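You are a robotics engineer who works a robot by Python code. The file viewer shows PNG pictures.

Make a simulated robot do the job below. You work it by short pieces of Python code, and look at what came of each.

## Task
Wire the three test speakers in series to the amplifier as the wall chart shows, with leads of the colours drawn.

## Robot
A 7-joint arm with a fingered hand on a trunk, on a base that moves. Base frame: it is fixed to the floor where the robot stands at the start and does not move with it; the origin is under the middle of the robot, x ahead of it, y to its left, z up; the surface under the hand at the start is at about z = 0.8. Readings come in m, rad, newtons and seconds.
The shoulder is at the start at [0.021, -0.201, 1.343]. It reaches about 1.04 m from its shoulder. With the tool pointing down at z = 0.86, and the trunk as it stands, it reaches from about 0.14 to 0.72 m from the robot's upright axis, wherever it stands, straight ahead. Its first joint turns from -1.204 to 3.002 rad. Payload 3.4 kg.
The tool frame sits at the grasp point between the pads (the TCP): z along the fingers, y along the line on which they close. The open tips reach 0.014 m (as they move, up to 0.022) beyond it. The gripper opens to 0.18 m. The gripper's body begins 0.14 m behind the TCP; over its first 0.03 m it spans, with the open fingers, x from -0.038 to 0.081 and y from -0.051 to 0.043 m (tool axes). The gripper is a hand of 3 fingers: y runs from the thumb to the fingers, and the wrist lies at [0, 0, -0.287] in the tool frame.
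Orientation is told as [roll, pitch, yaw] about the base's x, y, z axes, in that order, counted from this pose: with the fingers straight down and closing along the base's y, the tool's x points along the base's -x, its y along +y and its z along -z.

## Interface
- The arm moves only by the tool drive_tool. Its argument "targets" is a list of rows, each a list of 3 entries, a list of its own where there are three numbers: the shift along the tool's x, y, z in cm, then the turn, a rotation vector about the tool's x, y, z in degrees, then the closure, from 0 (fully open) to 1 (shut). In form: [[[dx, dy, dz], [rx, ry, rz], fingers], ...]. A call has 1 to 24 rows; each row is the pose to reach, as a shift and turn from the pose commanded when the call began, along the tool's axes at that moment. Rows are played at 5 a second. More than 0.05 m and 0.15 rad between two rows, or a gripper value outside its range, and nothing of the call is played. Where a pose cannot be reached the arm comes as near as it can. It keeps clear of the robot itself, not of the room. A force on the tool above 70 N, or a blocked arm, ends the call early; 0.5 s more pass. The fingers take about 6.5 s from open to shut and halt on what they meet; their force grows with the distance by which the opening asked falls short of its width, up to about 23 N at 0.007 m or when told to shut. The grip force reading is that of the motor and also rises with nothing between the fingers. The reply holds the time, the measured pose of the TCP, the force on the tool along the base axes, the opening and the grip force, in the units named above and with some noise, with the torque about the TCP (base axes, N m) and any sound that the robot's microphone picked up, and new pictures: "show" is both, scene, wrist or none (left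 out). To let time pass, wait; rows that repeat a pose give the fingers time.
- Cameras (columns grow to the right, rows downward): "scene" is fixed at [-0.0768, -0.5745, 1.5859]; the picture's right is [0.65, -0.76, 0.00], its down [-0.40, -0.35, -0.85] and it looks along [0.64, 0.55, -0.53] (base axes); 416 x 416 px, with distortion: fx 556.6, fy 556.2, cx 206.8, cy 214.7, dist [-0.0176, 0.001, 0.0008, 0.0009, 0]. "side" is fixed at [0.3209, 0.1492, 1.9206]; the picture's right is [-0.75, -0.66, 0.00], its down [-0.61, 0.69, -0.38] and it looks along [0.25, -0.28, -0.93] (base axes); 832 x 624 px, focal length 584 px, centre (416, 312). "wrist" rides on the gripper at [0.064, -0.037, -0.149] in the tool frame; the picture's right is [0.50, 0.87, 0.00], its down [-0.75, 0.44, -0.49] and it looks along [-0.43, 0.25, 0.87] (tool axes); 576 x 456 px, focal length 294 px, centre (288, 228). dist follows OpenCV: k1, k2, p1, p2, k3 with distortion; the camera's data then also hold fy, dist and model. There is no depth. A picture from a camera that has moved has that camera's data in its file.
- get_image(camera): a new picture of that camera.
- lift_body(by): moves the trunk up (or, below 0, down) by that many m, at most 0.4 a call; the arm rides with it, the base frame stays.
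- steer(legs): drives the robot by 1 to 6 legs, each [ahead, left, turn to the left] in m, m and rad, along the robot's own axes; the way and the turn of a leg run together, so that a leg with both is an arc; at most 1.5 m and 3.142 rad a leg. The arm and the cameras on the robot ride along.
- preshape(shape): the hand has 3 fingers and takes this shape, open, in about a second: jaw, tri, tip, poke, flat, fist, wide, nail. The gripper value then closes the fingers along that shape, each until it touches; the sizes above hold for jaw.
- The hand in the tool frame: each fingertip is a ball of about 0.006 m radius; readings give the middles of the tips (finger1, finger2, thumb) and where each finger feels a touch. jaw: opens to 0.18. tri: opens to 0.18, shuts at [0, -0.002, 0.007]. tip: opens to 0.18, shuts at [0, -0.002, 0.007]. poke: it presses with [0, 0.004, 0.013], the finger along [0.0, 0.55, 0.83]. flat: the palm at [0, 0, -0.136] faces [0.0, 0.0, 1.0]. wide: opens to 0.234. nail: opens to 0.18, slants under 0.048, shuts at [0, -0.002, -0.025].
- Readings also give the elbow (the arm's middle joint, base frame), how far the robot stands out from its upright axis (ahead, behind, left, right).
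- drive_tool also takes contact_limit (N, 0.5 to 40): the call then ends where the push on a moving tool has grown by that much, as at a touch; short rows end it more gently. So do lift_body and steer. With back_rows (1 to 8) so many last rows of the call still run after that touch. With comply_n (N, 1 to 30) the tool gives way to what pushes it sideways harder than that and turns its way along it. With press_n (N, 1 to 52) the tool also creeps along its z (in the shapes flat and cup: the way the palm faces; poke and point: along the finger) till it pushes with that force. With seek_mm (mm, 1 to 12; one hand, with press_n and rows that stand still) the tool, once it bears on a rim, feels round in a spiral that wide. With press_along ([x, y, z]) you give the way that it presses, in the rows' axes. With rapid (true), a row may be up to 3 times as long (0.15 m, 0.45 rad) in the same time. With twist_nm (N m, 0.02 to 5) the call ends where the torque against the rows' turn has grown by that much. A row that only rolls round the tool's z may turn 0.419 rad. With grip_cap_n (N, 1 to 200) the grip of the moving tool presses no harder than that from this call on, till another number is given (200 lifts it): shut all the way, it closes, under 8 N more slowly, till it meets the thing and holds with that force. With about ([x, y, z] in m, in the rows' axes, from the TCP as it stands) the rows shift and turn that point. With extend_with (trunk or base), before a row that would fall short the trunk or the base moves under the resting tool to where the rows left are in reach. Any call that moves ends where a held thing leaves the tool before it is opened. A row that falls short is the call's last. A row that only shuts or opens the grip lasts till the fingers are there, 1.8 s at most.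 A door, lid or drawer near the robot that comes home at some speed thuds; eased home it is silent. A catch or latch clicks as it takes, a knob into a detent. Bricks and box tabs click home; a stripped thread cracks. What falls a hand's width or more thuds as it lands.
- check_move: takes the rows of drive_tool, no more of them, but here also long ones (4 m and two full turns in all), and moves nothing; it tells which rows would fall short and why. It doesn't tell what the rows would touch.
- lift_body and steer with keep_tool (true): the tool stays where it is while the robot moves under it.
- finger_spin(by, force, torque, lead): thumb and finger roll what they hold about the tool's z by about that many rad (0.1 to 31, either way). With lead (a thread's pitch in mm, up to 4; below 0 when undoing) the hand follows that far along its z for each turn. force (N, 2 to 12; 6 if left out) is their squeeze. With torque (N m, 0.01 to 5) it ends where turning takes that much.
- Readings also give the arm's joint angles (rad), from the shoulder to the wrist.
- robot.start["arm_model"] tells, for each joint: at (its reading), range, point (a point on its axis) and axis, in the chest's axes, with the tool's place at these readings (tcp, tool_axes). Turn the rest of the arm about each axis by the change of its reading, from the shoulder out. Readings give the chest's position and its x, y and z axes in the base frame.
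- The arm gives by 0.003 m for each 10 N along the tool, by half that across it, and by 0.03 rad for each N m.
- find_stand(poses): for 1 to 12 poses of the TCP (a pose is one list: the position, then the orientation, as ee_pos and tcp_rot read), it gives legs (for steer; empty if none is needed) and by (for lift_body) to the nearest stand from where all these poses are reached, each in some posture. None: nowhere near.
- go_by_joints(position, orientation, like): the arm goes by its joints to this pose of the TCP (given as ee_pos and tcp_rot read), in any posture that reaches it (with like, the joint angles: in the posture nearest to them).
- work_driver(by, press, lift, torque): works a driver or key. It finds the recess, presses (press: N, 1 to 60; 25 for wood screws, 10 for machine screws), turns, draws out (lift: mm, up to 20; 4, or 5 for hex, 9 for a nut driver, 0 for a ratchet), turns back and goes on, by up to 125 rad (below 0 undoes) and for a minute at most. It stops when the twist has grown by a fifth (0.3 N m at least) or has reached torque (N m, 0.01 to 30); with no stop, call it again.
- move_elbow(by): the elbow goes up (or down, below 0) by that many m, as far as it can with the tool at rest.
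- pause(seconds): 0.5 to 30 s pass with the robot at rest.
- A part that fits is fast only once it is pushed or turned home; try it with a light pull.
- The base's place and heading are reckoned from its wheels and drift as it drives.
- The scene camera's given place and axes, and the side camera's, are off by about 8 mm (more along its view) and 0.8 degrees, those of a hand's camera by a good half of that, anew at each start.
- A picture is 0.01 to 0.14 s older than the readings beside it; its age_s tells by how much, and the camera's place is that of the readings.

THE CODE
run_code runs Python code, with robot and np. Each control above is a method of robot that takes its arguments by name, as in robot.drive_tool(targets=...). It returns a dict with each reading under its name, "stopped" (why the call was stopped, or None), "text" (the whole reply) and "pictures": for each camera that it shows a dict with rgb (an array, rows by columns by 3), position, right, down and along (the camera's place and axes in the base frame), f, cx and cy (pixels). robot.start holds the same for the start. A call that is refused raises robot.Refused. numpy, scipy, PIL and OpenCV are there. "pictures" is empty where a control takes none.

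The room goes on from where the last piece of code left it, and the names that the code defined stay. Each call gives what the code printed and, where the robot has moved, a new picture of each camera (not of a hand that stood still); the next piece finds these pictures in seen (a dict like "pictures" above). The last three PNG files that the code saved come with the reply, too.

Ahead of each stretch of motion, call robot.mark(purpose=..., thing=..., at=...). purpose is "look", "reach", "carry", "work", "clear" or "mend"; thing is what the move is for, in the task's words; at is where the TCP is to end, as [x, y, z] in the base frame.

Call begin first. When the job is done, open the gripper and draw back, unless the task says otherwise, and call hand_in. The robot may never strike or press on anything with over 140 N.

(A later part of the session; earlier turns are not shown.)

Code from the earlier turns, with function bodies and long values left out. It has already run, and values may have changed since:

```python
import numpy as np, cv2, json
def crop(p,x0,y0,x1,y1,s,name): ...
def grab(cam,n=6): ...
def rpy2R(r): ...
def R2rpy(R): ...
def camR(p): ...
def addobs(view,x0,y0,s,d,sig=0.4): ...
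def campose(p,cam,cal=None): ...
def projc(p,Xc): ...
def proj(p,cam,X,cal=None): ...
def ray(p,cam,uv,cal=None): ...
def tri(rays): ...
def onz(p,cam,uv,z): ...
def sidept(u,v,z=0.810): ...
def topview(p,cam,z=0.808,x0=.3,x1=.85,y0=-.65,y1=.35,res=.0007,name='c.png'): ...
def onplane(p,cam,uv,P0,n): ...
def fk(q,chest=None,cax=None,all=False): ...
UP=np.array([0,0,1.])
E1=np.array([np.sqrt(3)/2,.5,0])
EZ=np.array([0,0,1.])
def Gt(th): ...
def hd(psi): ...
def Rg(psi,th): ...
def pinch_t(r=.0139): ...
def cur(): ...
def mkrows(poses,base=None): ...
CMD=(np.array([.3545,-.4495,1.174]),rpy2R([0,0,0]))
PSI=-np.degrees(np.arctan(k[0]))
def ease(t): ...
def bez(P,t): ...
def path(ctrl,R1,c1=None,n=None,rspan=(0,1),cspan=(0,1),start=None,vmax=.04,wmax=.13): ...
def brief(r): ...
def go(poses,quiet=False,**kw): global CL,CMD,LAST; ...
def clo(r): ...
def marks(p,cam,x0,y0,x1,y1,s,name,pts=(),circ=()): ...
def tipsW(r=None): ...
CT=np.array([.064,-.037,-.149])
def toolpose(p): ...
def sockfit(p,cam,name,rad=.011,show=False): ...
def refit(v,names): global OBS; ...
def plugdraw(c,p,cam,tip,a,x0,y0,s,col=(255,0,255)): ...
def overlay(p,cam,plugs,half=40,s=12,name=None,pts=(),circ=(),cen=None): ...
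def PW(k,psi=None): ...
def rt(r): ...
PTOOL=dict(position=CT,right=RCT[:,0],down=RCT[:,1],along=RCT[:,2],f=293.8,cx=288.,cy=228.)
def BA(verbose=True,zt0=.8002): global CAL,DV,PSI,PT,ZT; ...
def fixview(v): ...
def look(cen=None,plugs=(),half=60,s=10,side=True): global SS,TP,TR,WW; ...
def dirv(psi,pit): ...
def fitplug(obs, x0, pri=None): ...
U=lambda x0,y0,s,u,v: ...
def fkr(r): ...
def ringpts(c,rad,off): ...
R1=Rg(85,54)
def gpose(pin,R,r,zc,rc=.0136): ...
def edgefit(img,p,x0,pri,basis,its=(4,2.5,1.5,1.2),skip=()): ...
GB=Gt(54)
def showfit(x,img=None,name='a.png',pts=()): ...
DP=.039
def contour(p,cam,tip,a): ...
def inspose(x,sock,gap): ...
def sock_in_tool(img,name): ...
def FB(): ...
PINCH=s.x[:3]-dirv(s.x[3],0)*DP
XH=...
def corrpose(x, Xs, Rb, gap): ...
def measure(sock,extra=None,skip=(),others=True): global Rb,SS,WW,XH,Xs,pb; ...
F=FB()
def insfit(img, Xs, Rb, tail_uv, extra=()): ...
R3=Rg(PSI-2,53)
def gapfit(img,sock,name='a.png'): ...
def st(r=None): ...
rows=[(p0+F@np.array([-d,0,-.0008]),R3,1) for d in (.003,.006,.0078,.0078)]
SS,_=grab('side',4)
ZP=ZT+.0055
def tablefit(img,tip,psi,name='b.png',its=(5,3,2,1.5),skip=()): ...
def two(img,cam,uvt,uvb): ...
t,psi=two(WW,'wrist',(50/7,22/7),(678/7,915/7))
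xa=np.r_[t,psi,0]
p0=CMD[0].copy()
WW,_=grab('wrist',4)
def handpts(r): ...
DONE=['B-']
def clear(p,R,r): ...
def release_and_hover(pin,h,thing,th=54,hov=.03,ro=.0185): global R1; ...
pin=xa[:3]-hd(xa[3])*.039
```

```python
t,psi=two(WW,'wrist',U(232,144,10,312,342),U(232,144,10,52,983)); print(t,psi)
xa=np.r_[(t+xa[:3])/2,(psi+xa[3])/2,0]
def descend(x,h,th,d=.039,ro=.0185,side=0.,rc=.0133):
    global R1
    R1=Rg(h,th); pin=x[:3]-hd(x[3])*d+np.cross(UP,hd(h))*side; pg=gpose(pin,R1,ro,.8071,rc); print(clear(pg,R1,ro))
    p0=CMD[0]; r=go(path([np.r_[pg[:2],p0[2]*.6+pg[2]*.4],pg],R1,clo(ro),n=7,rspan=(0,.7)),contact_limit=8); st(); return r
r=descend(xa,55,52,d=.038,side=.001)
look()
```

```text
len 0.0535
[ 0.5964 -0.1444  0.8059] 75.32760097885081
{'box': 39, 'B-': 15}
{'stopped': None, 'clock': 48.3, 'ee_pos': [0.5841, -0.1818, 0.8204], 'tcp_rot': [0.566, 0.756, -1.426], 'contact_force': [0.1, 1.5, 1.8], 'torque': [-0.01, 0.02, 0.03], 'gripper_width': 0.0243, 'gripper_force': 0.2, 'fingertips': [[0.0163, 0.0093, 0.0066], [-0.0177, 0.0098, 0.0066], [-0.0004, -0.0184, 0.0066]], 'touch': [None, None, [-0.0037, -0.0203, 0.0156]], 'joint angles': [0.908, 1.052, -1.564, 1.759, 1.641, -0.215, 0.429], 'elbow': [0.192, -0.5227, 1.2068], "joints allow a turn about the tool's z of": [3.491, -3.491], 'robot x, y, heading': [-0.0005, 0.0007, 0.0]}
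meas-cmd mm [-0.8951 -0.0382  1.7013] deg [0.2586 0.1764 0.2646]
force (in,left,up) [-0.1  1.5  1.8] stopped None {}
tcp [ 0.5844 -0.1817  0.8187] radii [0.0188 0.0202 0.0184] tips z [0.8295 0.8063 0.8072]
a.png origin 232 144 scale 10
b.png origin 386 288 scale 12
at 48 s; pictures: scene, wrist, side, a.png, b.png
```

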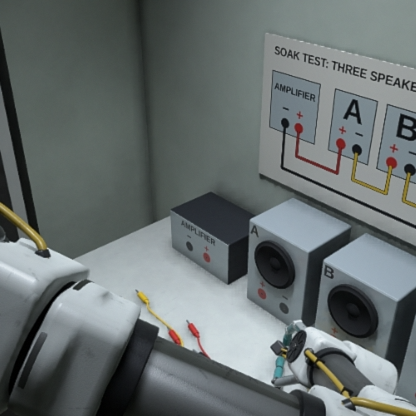

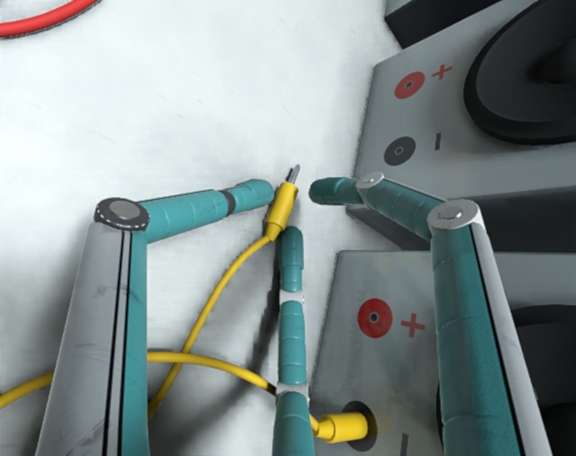

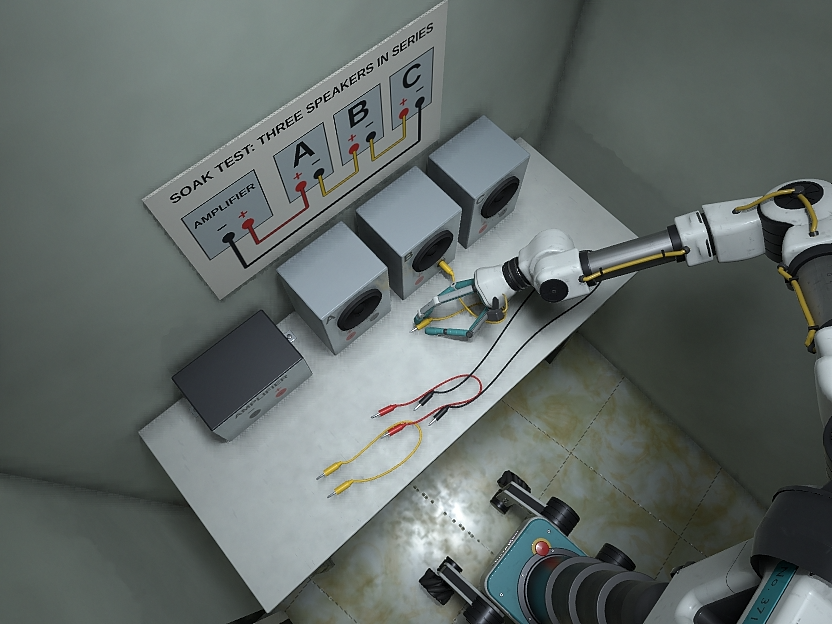

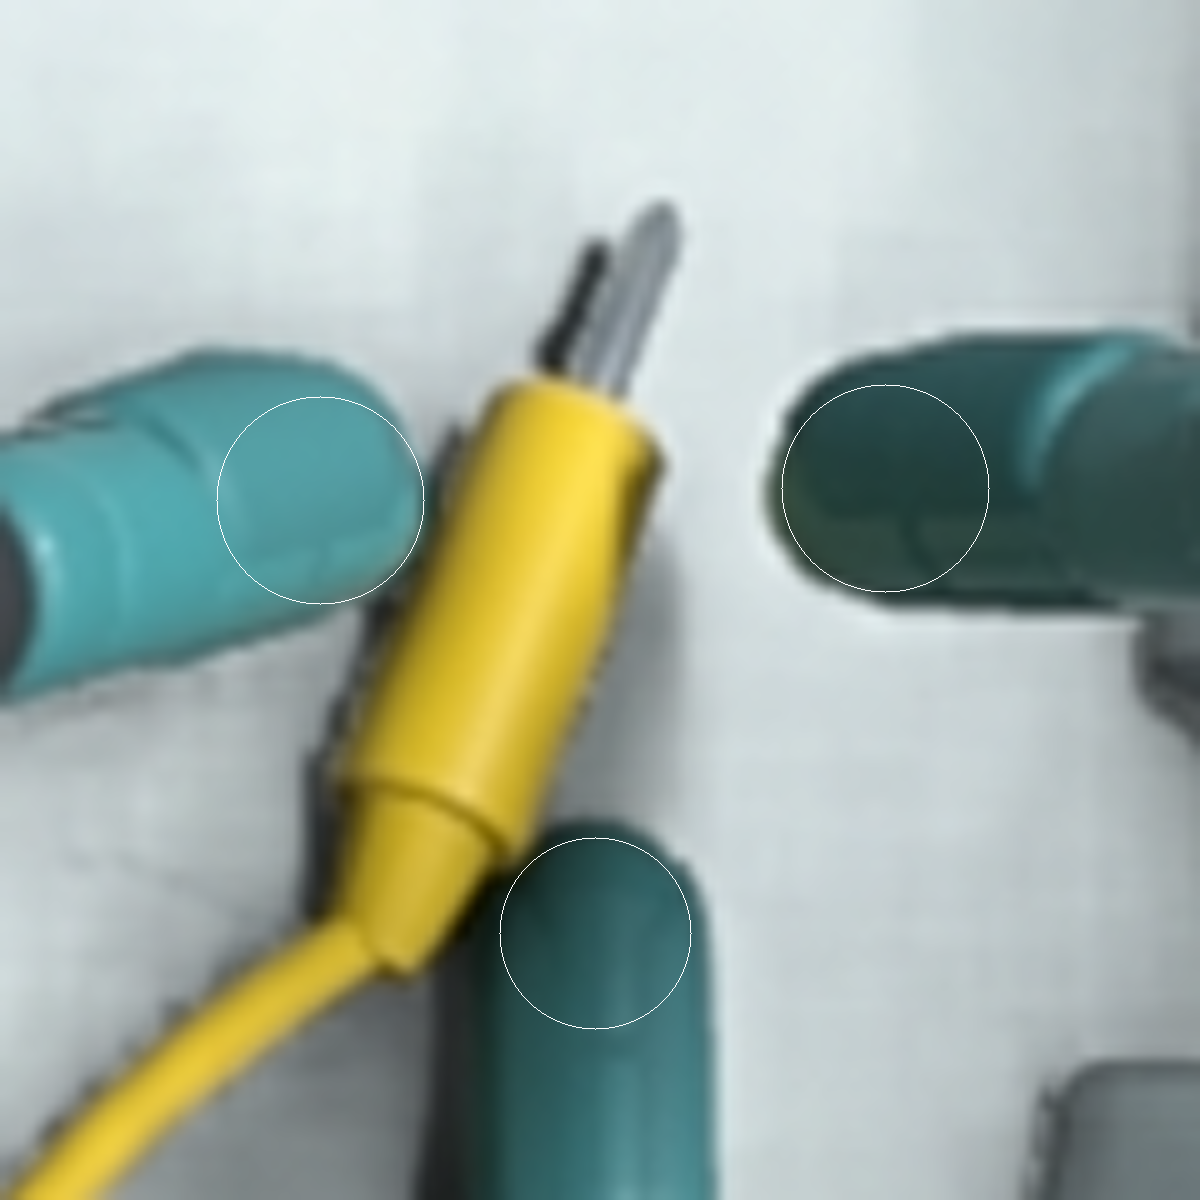

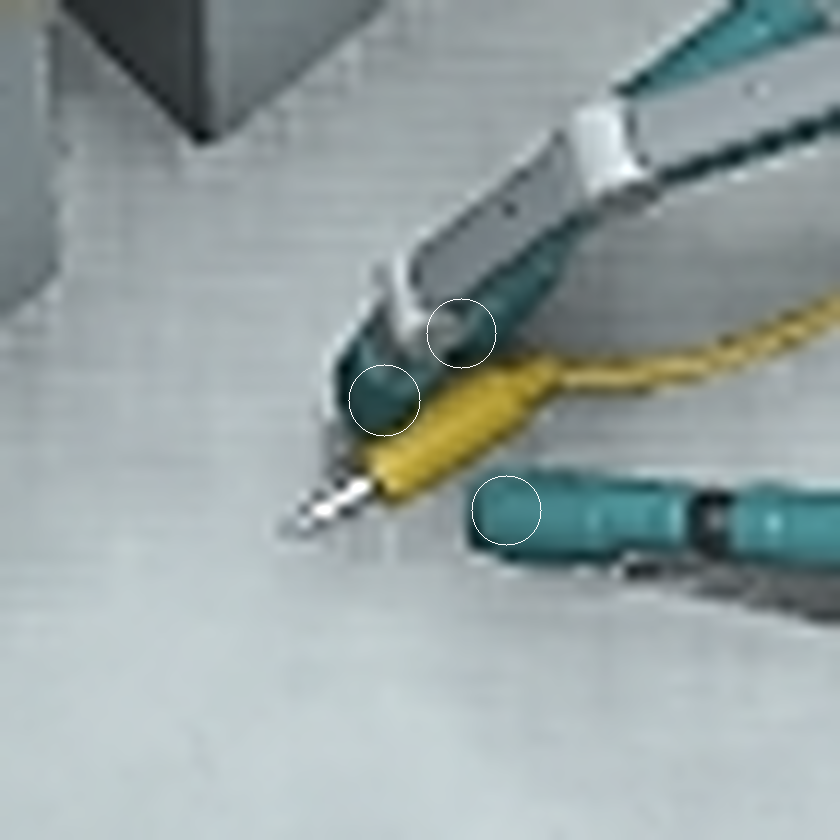

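```python
def close(d=np.zeros(3),dz=.0021,cap=4):
    p0=CMD[0].copy(); R=CMD[1]
    rows=[(p0+d*.7-UP*.0003,R,clo(.016)),(p0+d-UP*.0011,R,clo(.014)),(p0+d-UP*(dz-.0001),R,1)]+[(p0+d-UP*dz,R,1)]*3
    r=go(rows,grip_cap_n=cap); st(); return r
def heldfit(th,yaw,d=.039,z=-.0106):
    # plug still level on the table, in the grip
    global XH,PINCH,DP,WW
    WW,_=grab('wrist',4); n=GB.T@Gt(th)[:,2]; pn=GB.T@pinch_t(.0133); a0=dirv(yaw,54-th); c0=np.r_[pn[0],0,z]
    XH=edgefit(WW,PTOOL,np.r_[c0+a0*d,yaw,54-th],lambda t,a:np.array([((t-c0)@n)/.0002,(a@n)/.004]),GB,its=(6,4,2.5,1.5,1.2))
    a=dirv(*XH[3:]); DP=(XH[0]-pn[0])/a[0]; PINCH=XH[:3]-a*DP; print('XH',XH,'DP',DP,'PINCH',PINCH); showfit(XH)
r=close(); heldfit(52,18)
```

```text
{'stopped': None, 'clock': 49.9, 'ee_pos': [0.5844, -0.182, 0.8168], 'tcp_rot': [0.564, 0.755, -1.427], 'contact_force': [-0.8, -1.1, 2.5], 'mean force': [0.02, -0.18, 1.35], 'torque': [-0.06, 0.01, -0.01], 'gripper_width': 0.0159, 'gripper_force': 2.8, 'fingertips': [[0.0071, 0.0036, 0.0064], [-0.0105, 0.0078, 0.0061], [0.0, -0.0122, 0.0061]], 'touch': [None, [-0.0103, 0.0031, 0.0066], [-0.0024, -0.0081, 0.0084]], 'joint angles': [0.902, 1.049, -1.562, 1.754, 1.644, -0.213, 0.422], 'elbow': [0.1954, -0.5166, 1.205], "joints allow a turn about the tool's z of": [3.491, -3.316], 'robot x, y, heading': [-0.0005, 0.0007, 0.0]}
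meas-cmd mm [-0.5951 -0.2382  0.2013] deg [0.1901 0.2509 0.2856]
force (in,left,up) [ 0.  -0.2  1.4] stopped None {}
edges [20, 10, 6, 9, 3] rms px 0.46 pri [-0.  -0.4]
XH [ 0.0388  0.0116 -0.0093 18.499   1.7995] DP 0.03905246758572048 PINCH [ 0.0018 -0.0008 -0.0105]
a.png origin 242 151 scale 12
at 50 s; pictures: scene, wrist, side, a.png
```

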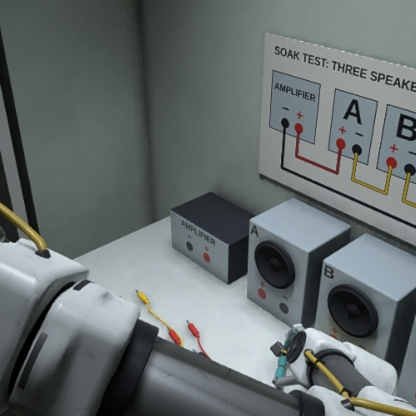

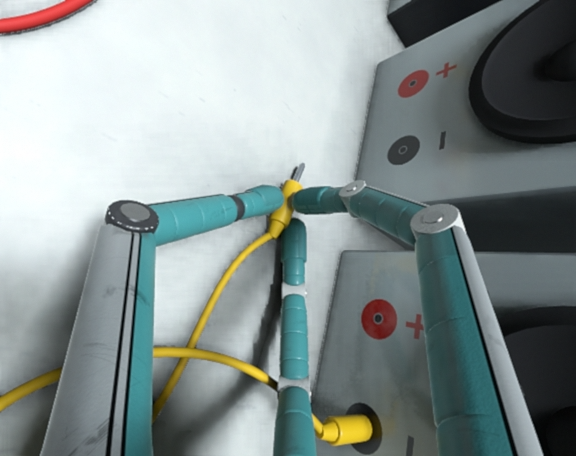

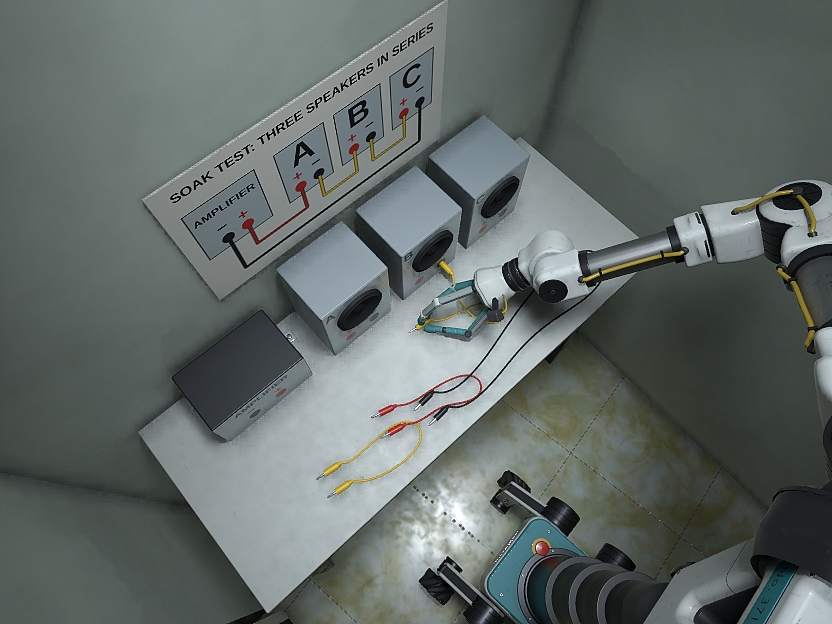

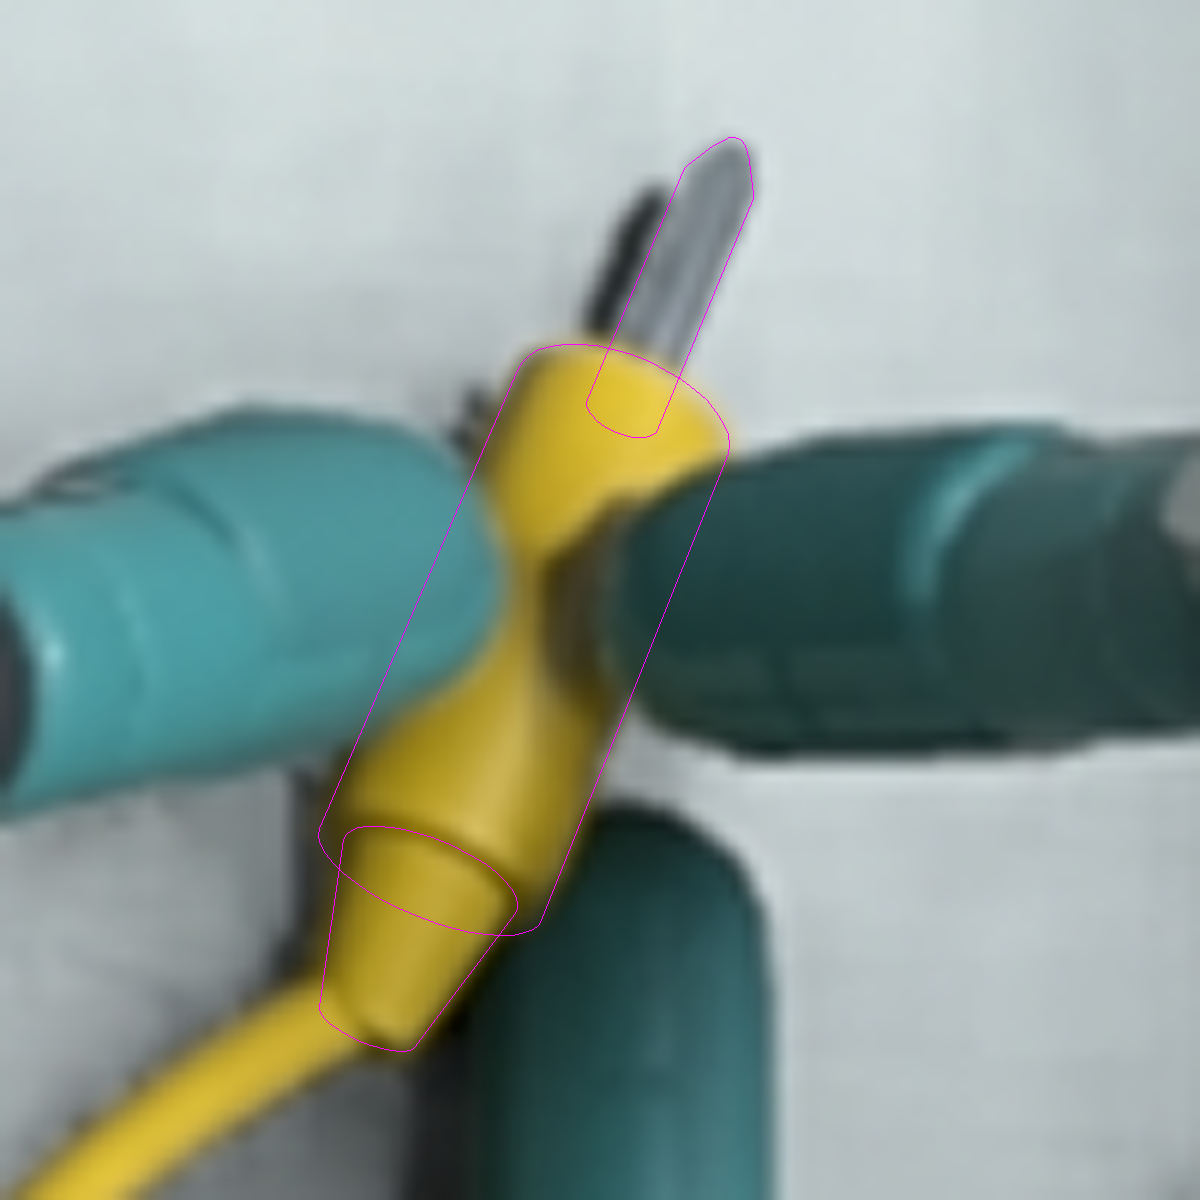

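```python
def plancarry(sock,ctrl,gap=.012,n=None,rspan=(.1,.92),vmax=.03):
    p2,R2=inspose(XH,sock,gap); p0=CMD[0]
    ps=path([p0+UP*.05]+ctrl+[p2-F[:,0]*.04+UP*.008,p2],R2,n=n,rspan=rspan,vmax=vmax,wmax=.135)
    cl=[clear(p,R,.013) for p,R,_ in ps[1:]]
    print(len(ps),'rows; least room',{k:min(q[k] for q in cl) for k in cl[0]},'pin gap',min(PT[sock]@hd(PSI)-(p+R@GB@XH[:3])@hd(PSI) for p,R,c in ps).round(4))
    return ps
ps=plancarry('C+',[np.array([.53,-.22,.92]),np.array([.50,-.34,.91])],gap=.014)
robot.mark(purpose='carry',thing='yellow lead, second plug to speaker C plus',at=ps[-1][0].tolist())
k=len(ps)//2+1
r=go(ps[:k])
def refith(skip=(),its=(6,4,2.5,1.5,1.2)):
    global XH,WW
    WW,_=grab('wrist',4); XH=edgefit(WW,PTOOL,XH,lambda t,a:(t-a*DP-PINCH)/np.array([.001,.0008,.0004]),GB,its=its,skip=skip); print(XH); showfit(XH)
refith()
```

```text
19 rows; least room {'box': 24, 'B-': 19} pin gap 0.014
{'stopped': 'stopped in row 5: the held thing left the tool; the commanded pose is now the measured one', 'clock': 51.5, 'ee_pos': [0.5765, -0.1883, 0.848], 'tcp_rot': [0.562, 0.753, -1.523], 'contact_force': [-0.5, 0.6, 0.3], 'torque': [-0.01, 0.04, 0.02], 'gripper_width': 0.0004, 'gripper_force': 3.1, 'fingertips': [[0.0053, 0.004, 0.0084], [-0.0062, 0.0037, 0.0082], [-0.0003, -0.0047, 0.0088]], 'joint angles': [0.74, 1.119, -1.428, 1.881, 1.005, -0.213, 1.045], 'elbow': [0.1546, -0.5343, 1.2021], "joints allow a turn about the tool's z of": [3.316, -6.109], 'robot x, y, heading': [-0.0005, 0.0007, 0.0], 'stopped in row 5': 'the held thing left the tool; the commanded pose is now the measured one'}
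meas-cmd mm [0. 0. 0.] deg [0. 0. 0.]
edges [0, 1, 3, 0, 0] rms px 0.13 pri [-0.5  0.7 -0.3]
[ 0.0318  0.0209  0.0012 34.633  17.7031]
a.png origin 242 151 scale 12
at 51 s; pictures: scene, wrist, side, a.png
```

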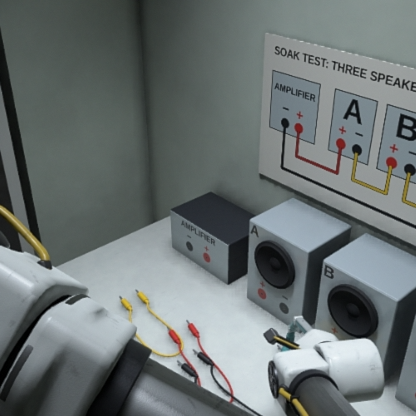

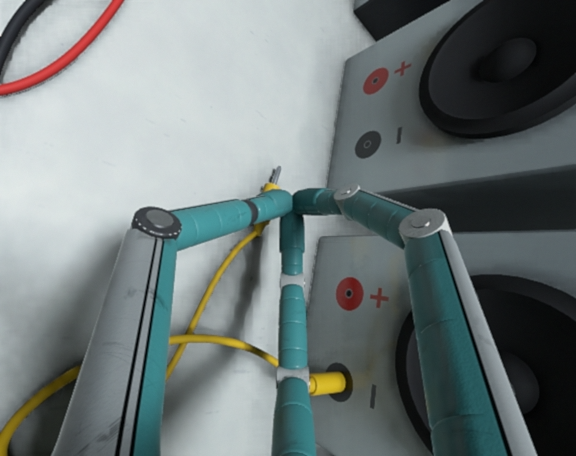

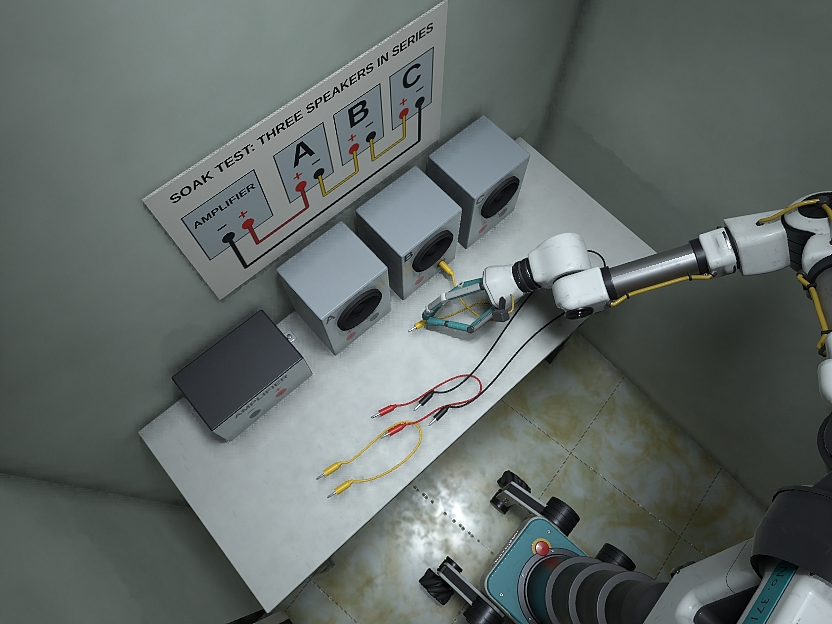

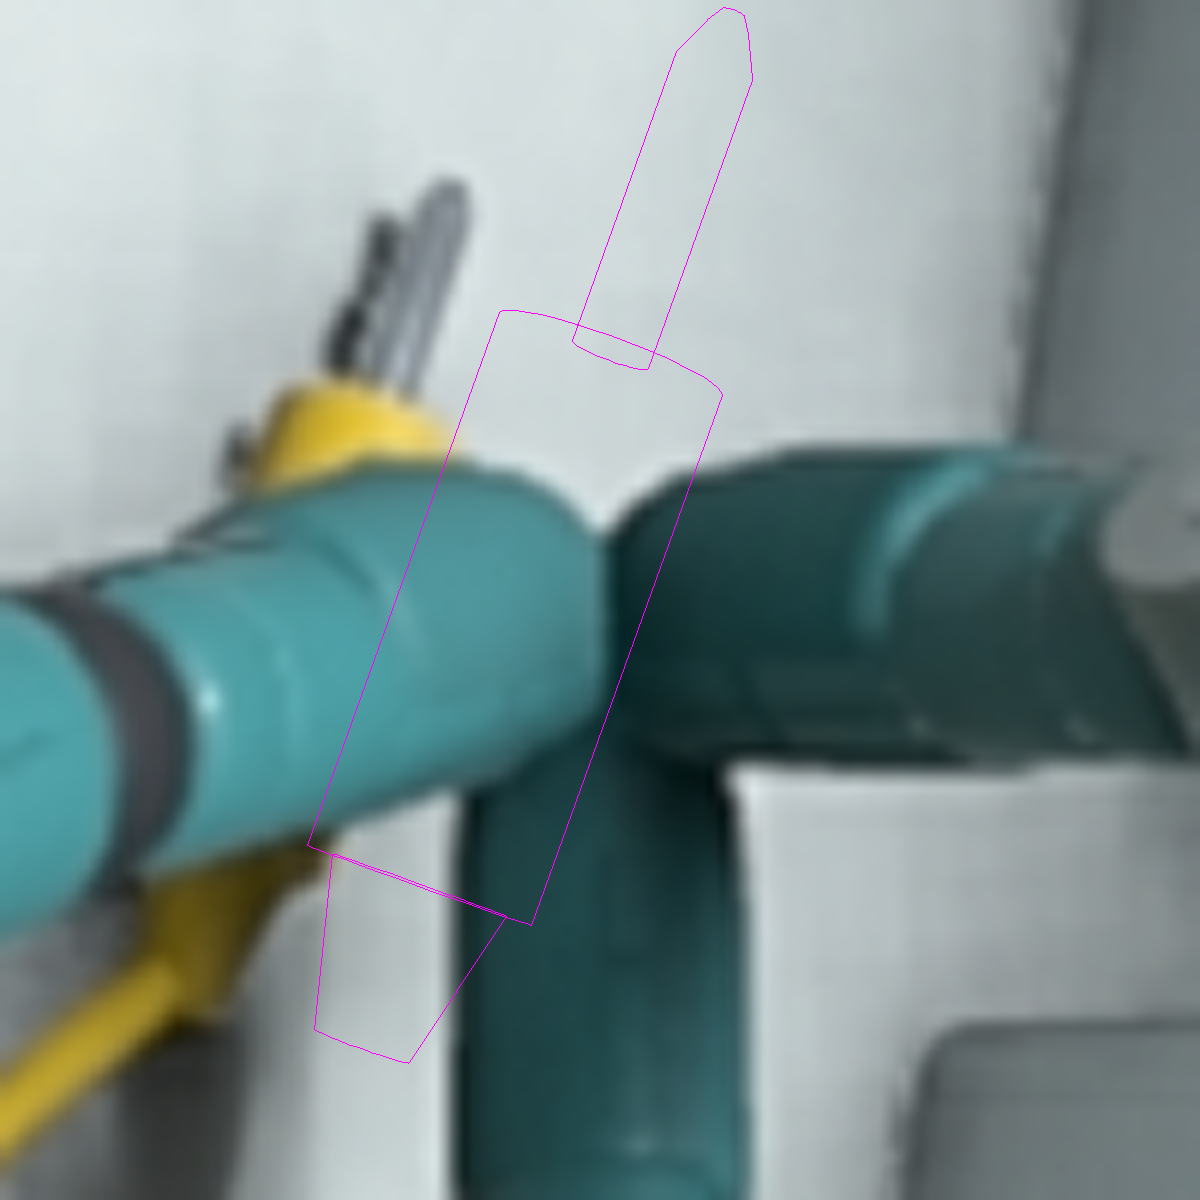

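```python
t,psi=two(WW,'wrist',U(242,151,12,452,186),U(242,151,12,178,985)); print(t,psi); xa=np.r_[t,psi,0]
pin=xa[:3]-hd(xa[3])*.036
for th in(40,43,46,50,62,66):
    for h in(76,72,68,64):
        R=Rg(h,th); print(th,h,clear(gpose(pin,R,.017,.807,.0133),R,.017))
SS,_=grab('side',4); P,Rr=handpts(.006); tp,tR=toolpose(WW)
marks(SS,'side',400,240,520,350,9,'b.png',circ=[(tp+tR@q,rr) for q,rr in zip(P[:81:2],Rr[:81:2])])
marks(WW,'wrist',0,100,576,456,2,'a.png',circ=[(tp+tR@q,rr) for q,rr in zip(P[:81:2],Rr[:81:2])])
```

```text
len 0.0542
[ 0.6002 -0.1446  0.8059] 74.07951994700035
40 76 {'box': 11, 'B-': 21}
40 72 {'box': 17, 'B-': 19}
40 68 {'box': 22, 'B-': 17}
40 64 {'box': 27, 'B-': 16}
43 76 {'box': 13, 'B-': 17}
43 72 {'box': 18, 'B-': 15}
43 68 {'box': 24, 'B-': 13}
43 64 {'box': 29, 'B-': 12}
46 76 {'box': 13, 'B-': 13}
46 72 {'box': 18, 'B-': 11}
46 68 {'box': 24, 'B-': 10}
46 64 {'box': 30, 'B-': 10}
50 76 {'box': 13, 'B-': 7}
50 72 {'box': 19, 'B-': 6}
50 68 {'box': 25, 'B-': 5}
50 64 {'box': 30, 'B-': 7}
62 76 {'box': 14, 'B-': -11}
62 72 {'box': 20, 'B-': -6}
62 68 {'box': 26, 'B-': -1}
62 64 {'box': 30, 'B-': 5}
66 76 {'box': 14, 'B-': -9}
66 72 {'box': 20, 'B-': -4}
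66 68 {'box': 26, 'B-': 2}
66 64 {'box': 30, 'B-': 8}
at 51 s; pictures: b.png, a.png
```

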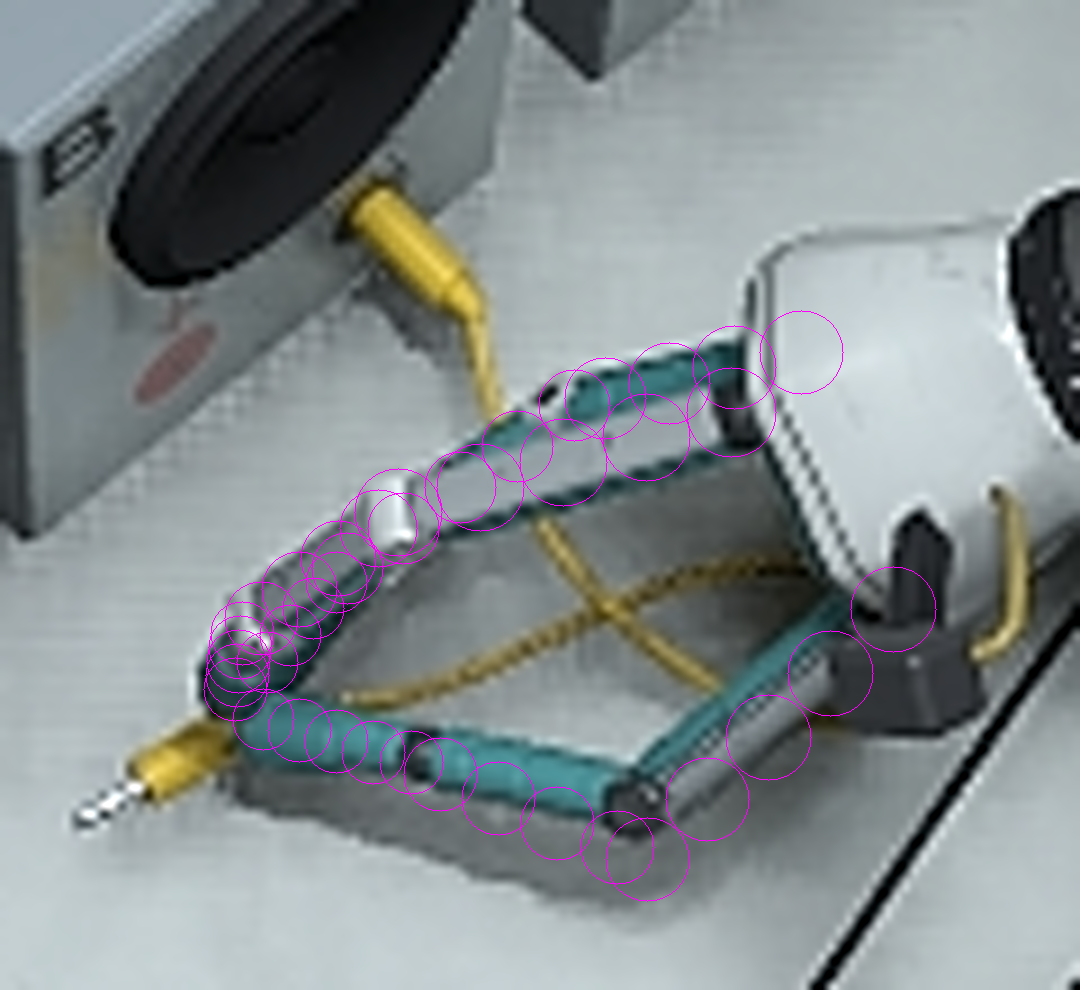

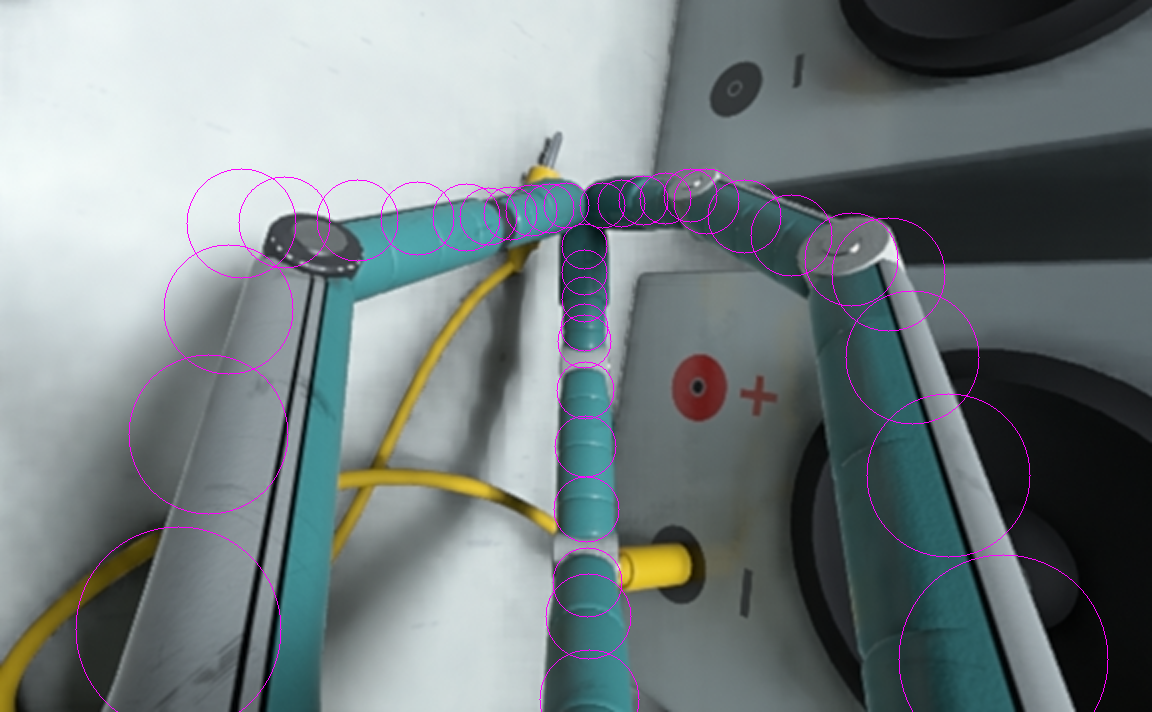

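```python
R1=Rg(72,48); pin=xa[:3]-hd(xa[3])*.0375; pg=gpose(pin,R1,.018,.8069,.0133)
robot.mark(purpose='mend',thing='yellow lead, second plug',at=pg.tolist())
p0=CMD[0]; ps=path([np.r_[pg[:2],p0[2]+.004],np.r_[pg[:2],p0[2]],pg],R1,clo(.018),n=13,rspan=(0,.7),cspan=(0,.4))
cl=[clear(p,R,.018) for p,R,_ in ps]; print({k:min(q[k] for q in cl) for k in cl[0]})
r=go(ps,contact_limit=8); st()
WW,_=grab('wrist',4); xa=tablefit(WW,xa[:3],xa[3],'a.png'); tp,tR=toolpose(WW); d=tp+tR@pinch_t(.0133)-xa[:3]; print('pinch rel tip',d@hd(xa[3]),d@hd(xa[3]+90),d[2])
```

```text
{'box': 14, 'B-': 7}
{'stopped': None, 'clock': 55.4, 'ee_pos': [0.5892, -0.1814, 0.8197], 'tcp_rot': [0.506, 0.697, -1.175], 'contact_force': [-1.6, 0.7, 3.3], 'torque': [0.01, 0.08, 0.0], 'gripper_width': 0.0227, 'gripper_force': 0.0, 'fingertips': [[0.0158, 0.0088, 0.0081], [-0.0165, 0.0095, 0.0071], [0.0001, -0.0181, 0.0063]], 'touch': [None, None, [-0.0044, -0.0191, 0.0152]], 'joint angles': [0.97, 0.953, -1.452, 1.529, 2.054, -0.63, -0.138], 'elbow': [0.2247, -0.4981, 1.2062], "joints allow a turn about the tool's z of": [3.665, -2.967], 'robot x, y, heading': [-0.0005, 0.0007, 0.0]}
meas-cmd mm [-0.4786  0.0028  1.4278] deg [-0.1301 -0.0113 -0.0779]
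force (in,left,up) [-1.7  0.5  3.3] stopped None {}
edges [13, 27, 6, 9, 3] rms px 0.5 pri [-0.3 -0. ]
a.png origin 214 124 scale 7
[ 0.5993 -0.1453  0.8059 75.2489 -0.0022]
pinch rel tip -0.036470555631222916 -0.0004620747808816488 0.002757326539536753
at 55 s; pictures: scene, wrist, side, a.png
```

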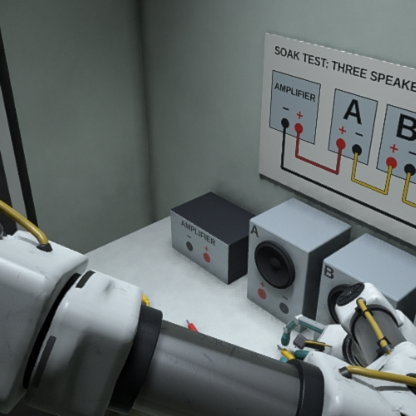

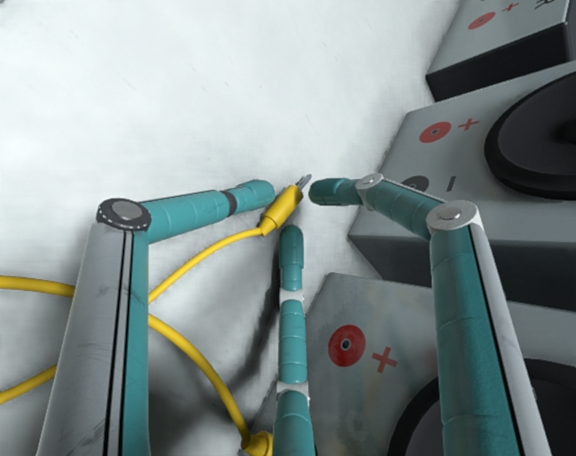

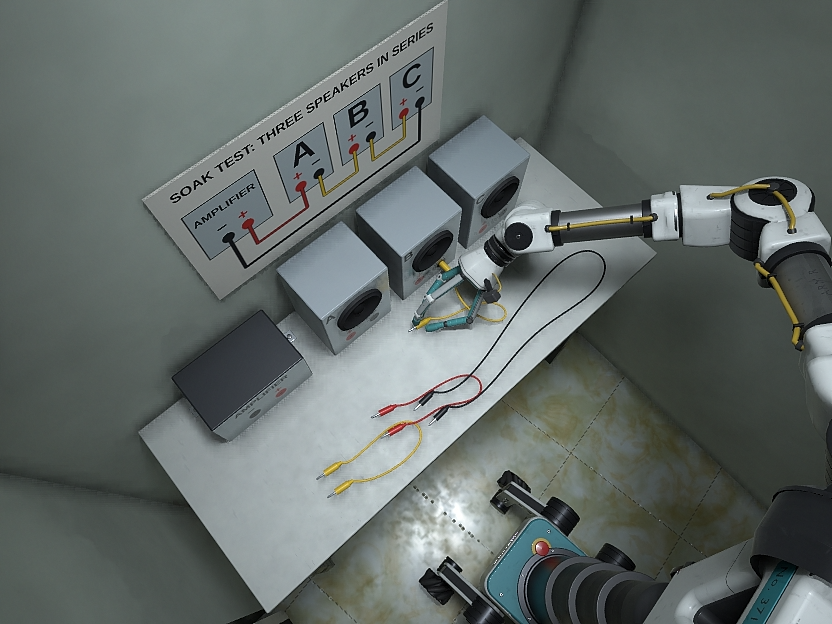

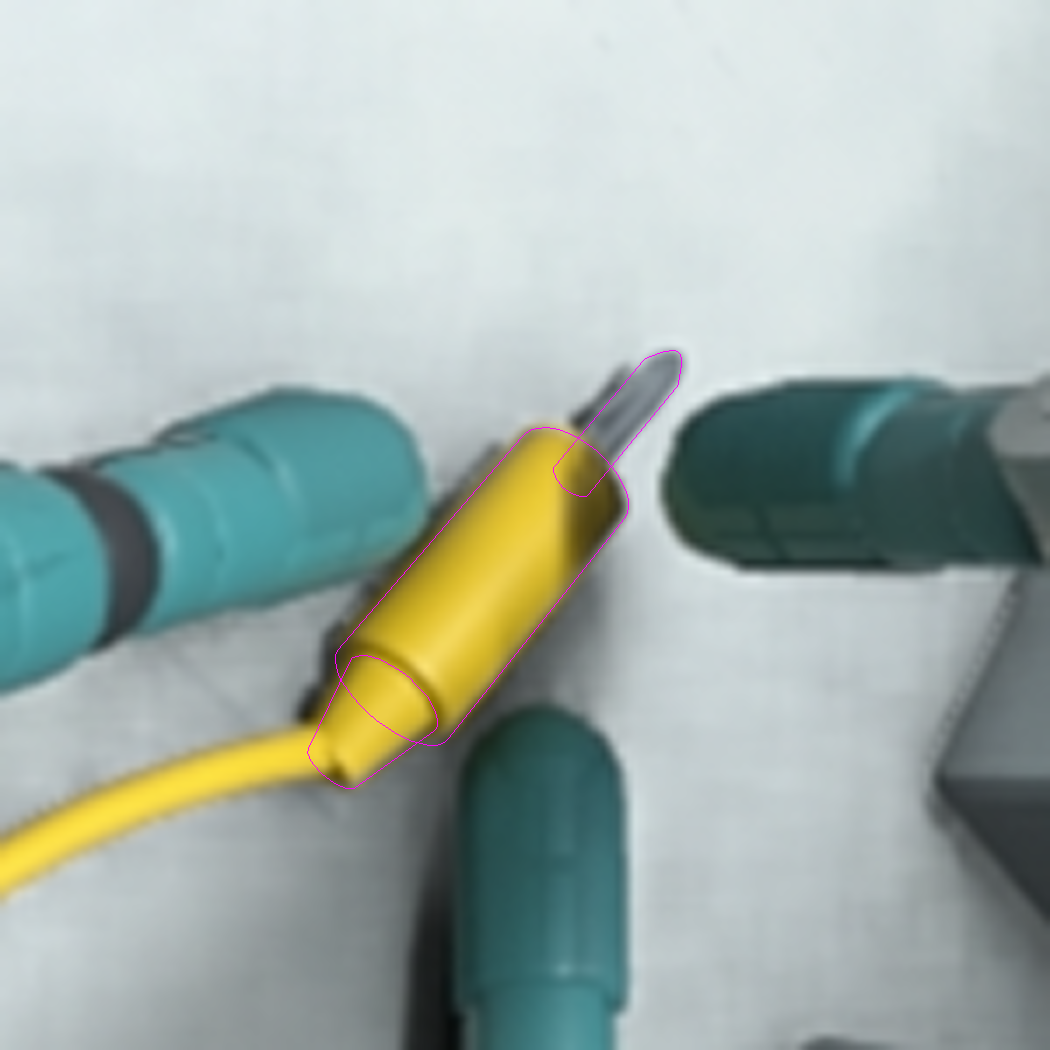

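```python
r=close(d=-hd(75)*.002+hd(165)*.0003,dz=.0026); heldfit(48,3)
```

```text
{'stopped': None, 'clock': 57.2, 'ee_pos': [0.589, -0.1849, 0.816], 'tcp_rot': [0.506, 0.697, -1.175], 'contact_force': [-1.2, 0.2, 4.5], 'mean force': [-0.55, -0.16, 2.65], 'torque': [-0.02, 0.07, -0.02], 'gripper_width': 0.0141, 'gripper_force': 4.1, 'fingertips': [[0.0056, 0.0036, 0.0046], [-0.0098, 0.0068, 0.0071], [-0.0002, -0.0119, 0.0063]], 'touch': [None, [-0.0078, 0.0032, 0.0072], [-0.0023, -0.0109, 0.0097]], 'joint angles': [0.963, 0.953, -1.447, 1.52, 2.059, -0.634, -0.15], 'elbow': [0.2298, -0.4954, 1.2024], "joints allow a turn about the tool's z of": [3.665, -2.967], 'robot x, y, heading': [-0.0005, 0.0007, 0.0]}
meas-cmd mm [ 0.1288 -1.643   0.3278] deg [-0.1301 -0.0113 -0.0779]
force (in,left,up) [-0.5 -0.2  2.6] stopped None {}
edges [20, 8, 6, 7, 3] rms px 0.36 pri [-0.  -0.5]
XH [ 0.0412  0.0028 -0.0065  4.9525  5.8713] DP 0.03977150753236413 PINCH [ 0.0018 -0.0006 -0.0105]
a.png origin 242 151 scale 12
at 57 s; pictures: scene, wrist, side, a.png
```

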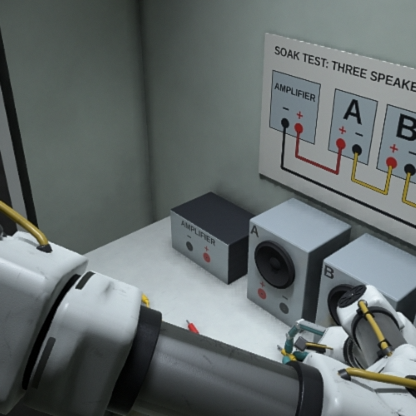

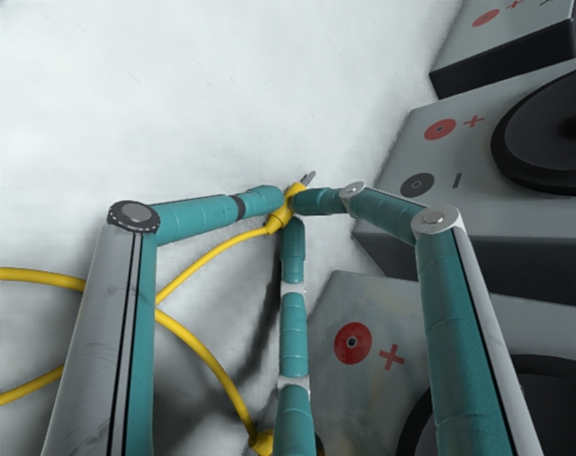

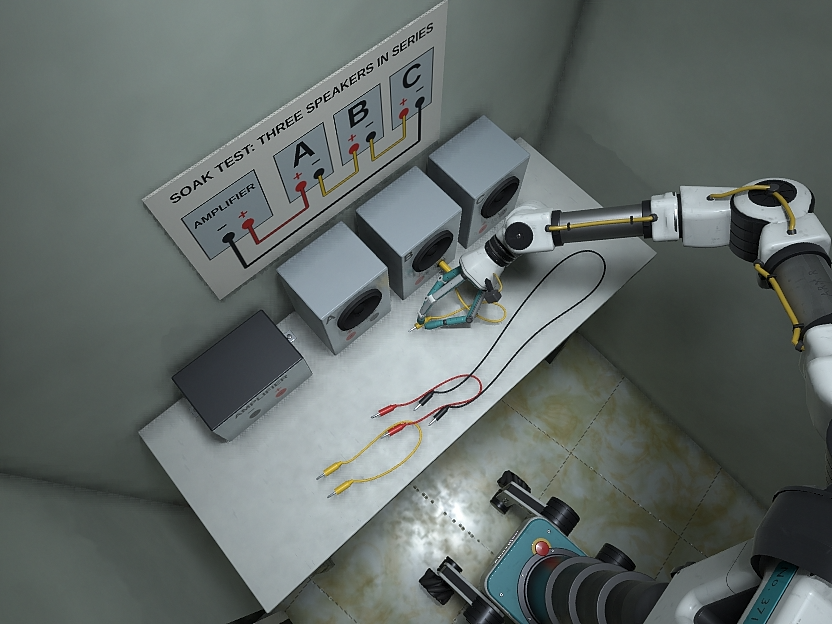

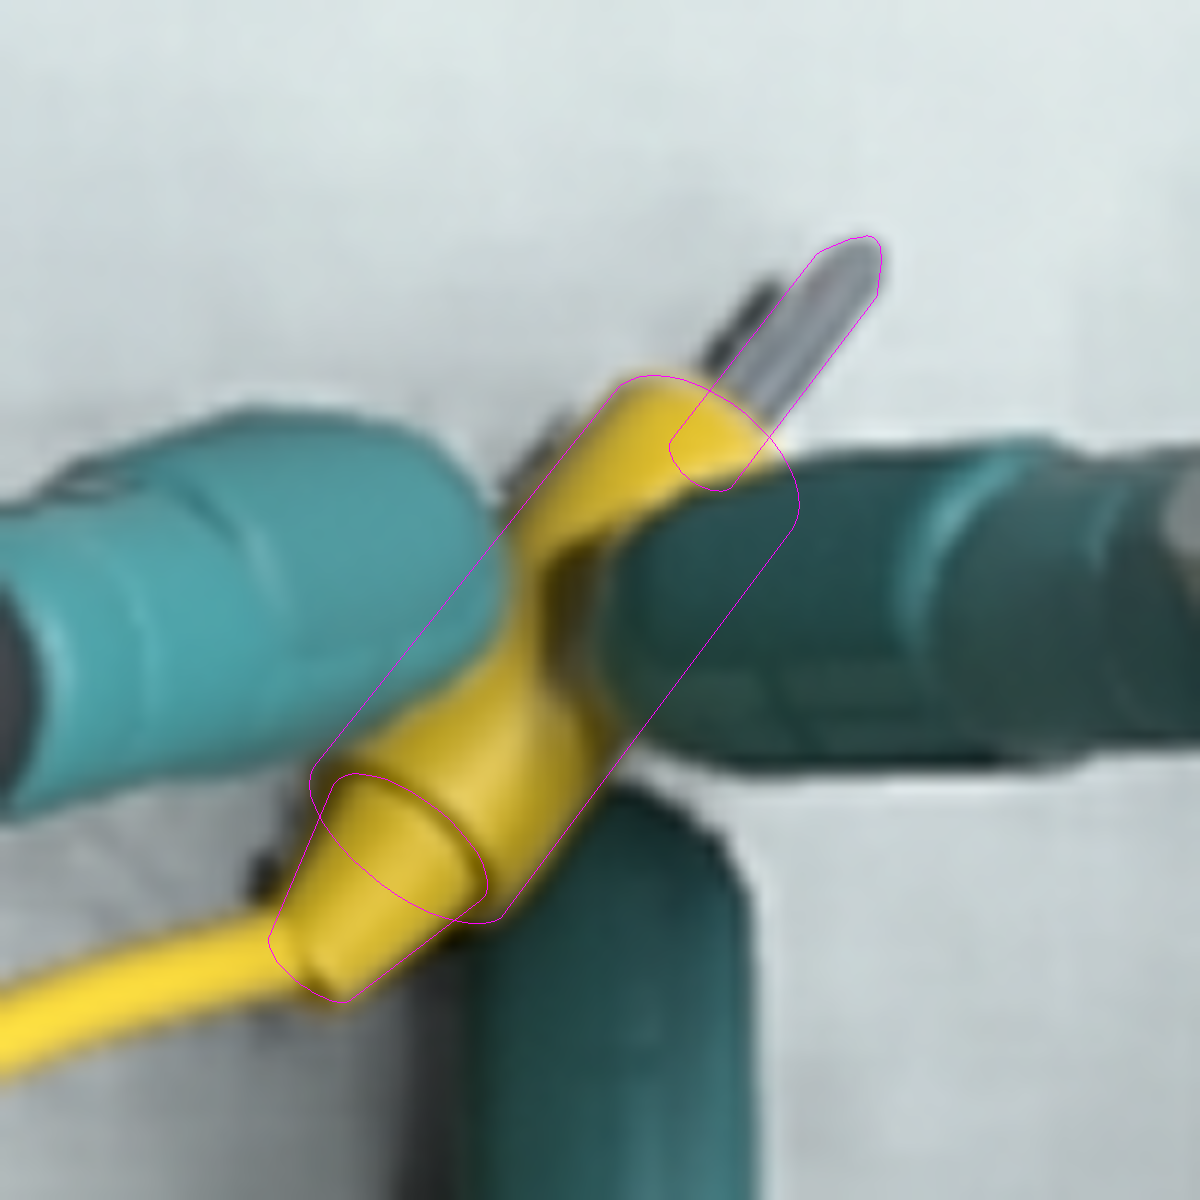

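```python
ps=plancarry('C+',[np.array([.53,-.22,.92]),np.array([.50,-.34,.91])],gap=.014,n=26)
robot.mark(purpose='carry',thing='yellow lead, second plug to speaker C plus',at=ps[-1][0].tolist())
k=12
r=go(ps[:k]); refith()
```

```text
26 rows; least room {'box': 21, 'B-': 8} pin gap 0.014
{'stopped': None, 'clock': 60.3, 'ee_pos': [0.5402, -0.2639, 0.8912], 'tcp_rot': [0.505, 0.698, -1.774], 'contact_force': [0.4, -0.5, -1.2], 'torque': [-0.03, 0.04, -0.01], 'gripper_width': 0.0126, 'gripper_force': 2.2, 'fingertips': [[0.004, 0.0031, 0.0052], [-0.0111, 0.0071, 0.0057], [-0.0006, -0.0121, 0.0075]], 'touch': [[0.0008, 0.0003, 0.0088], [-0.0091, 0.0019, 0.0068], [-0.003, -0.0076, 0.0079]], 'joint angles': [0.578, 1.333, -1.312, 2.049, 0.463, -0.271, 1.682], 'elbow': [0.0943, -0.5682, 1.2463], "joints allow a turn about the tool's z of": [3.316, -6.283], 'robot x, y, heading': [-0.0005, 0.0007, 0.0]}
meas-cmd mm [ 1.3692  1.028  -0.9909] deg [-0.0616  0.1512  0.0762]
edges [17, 9, 6, 6, 3] rms px 0.41 pri [-0.7  1.  -0.3]
[ 0.0405  0.001  -0.0063  1.1393  6.2623]
a.png origin 242 151 scale 12
at 60 s; pictures: scene, wrist, side, a.png
```

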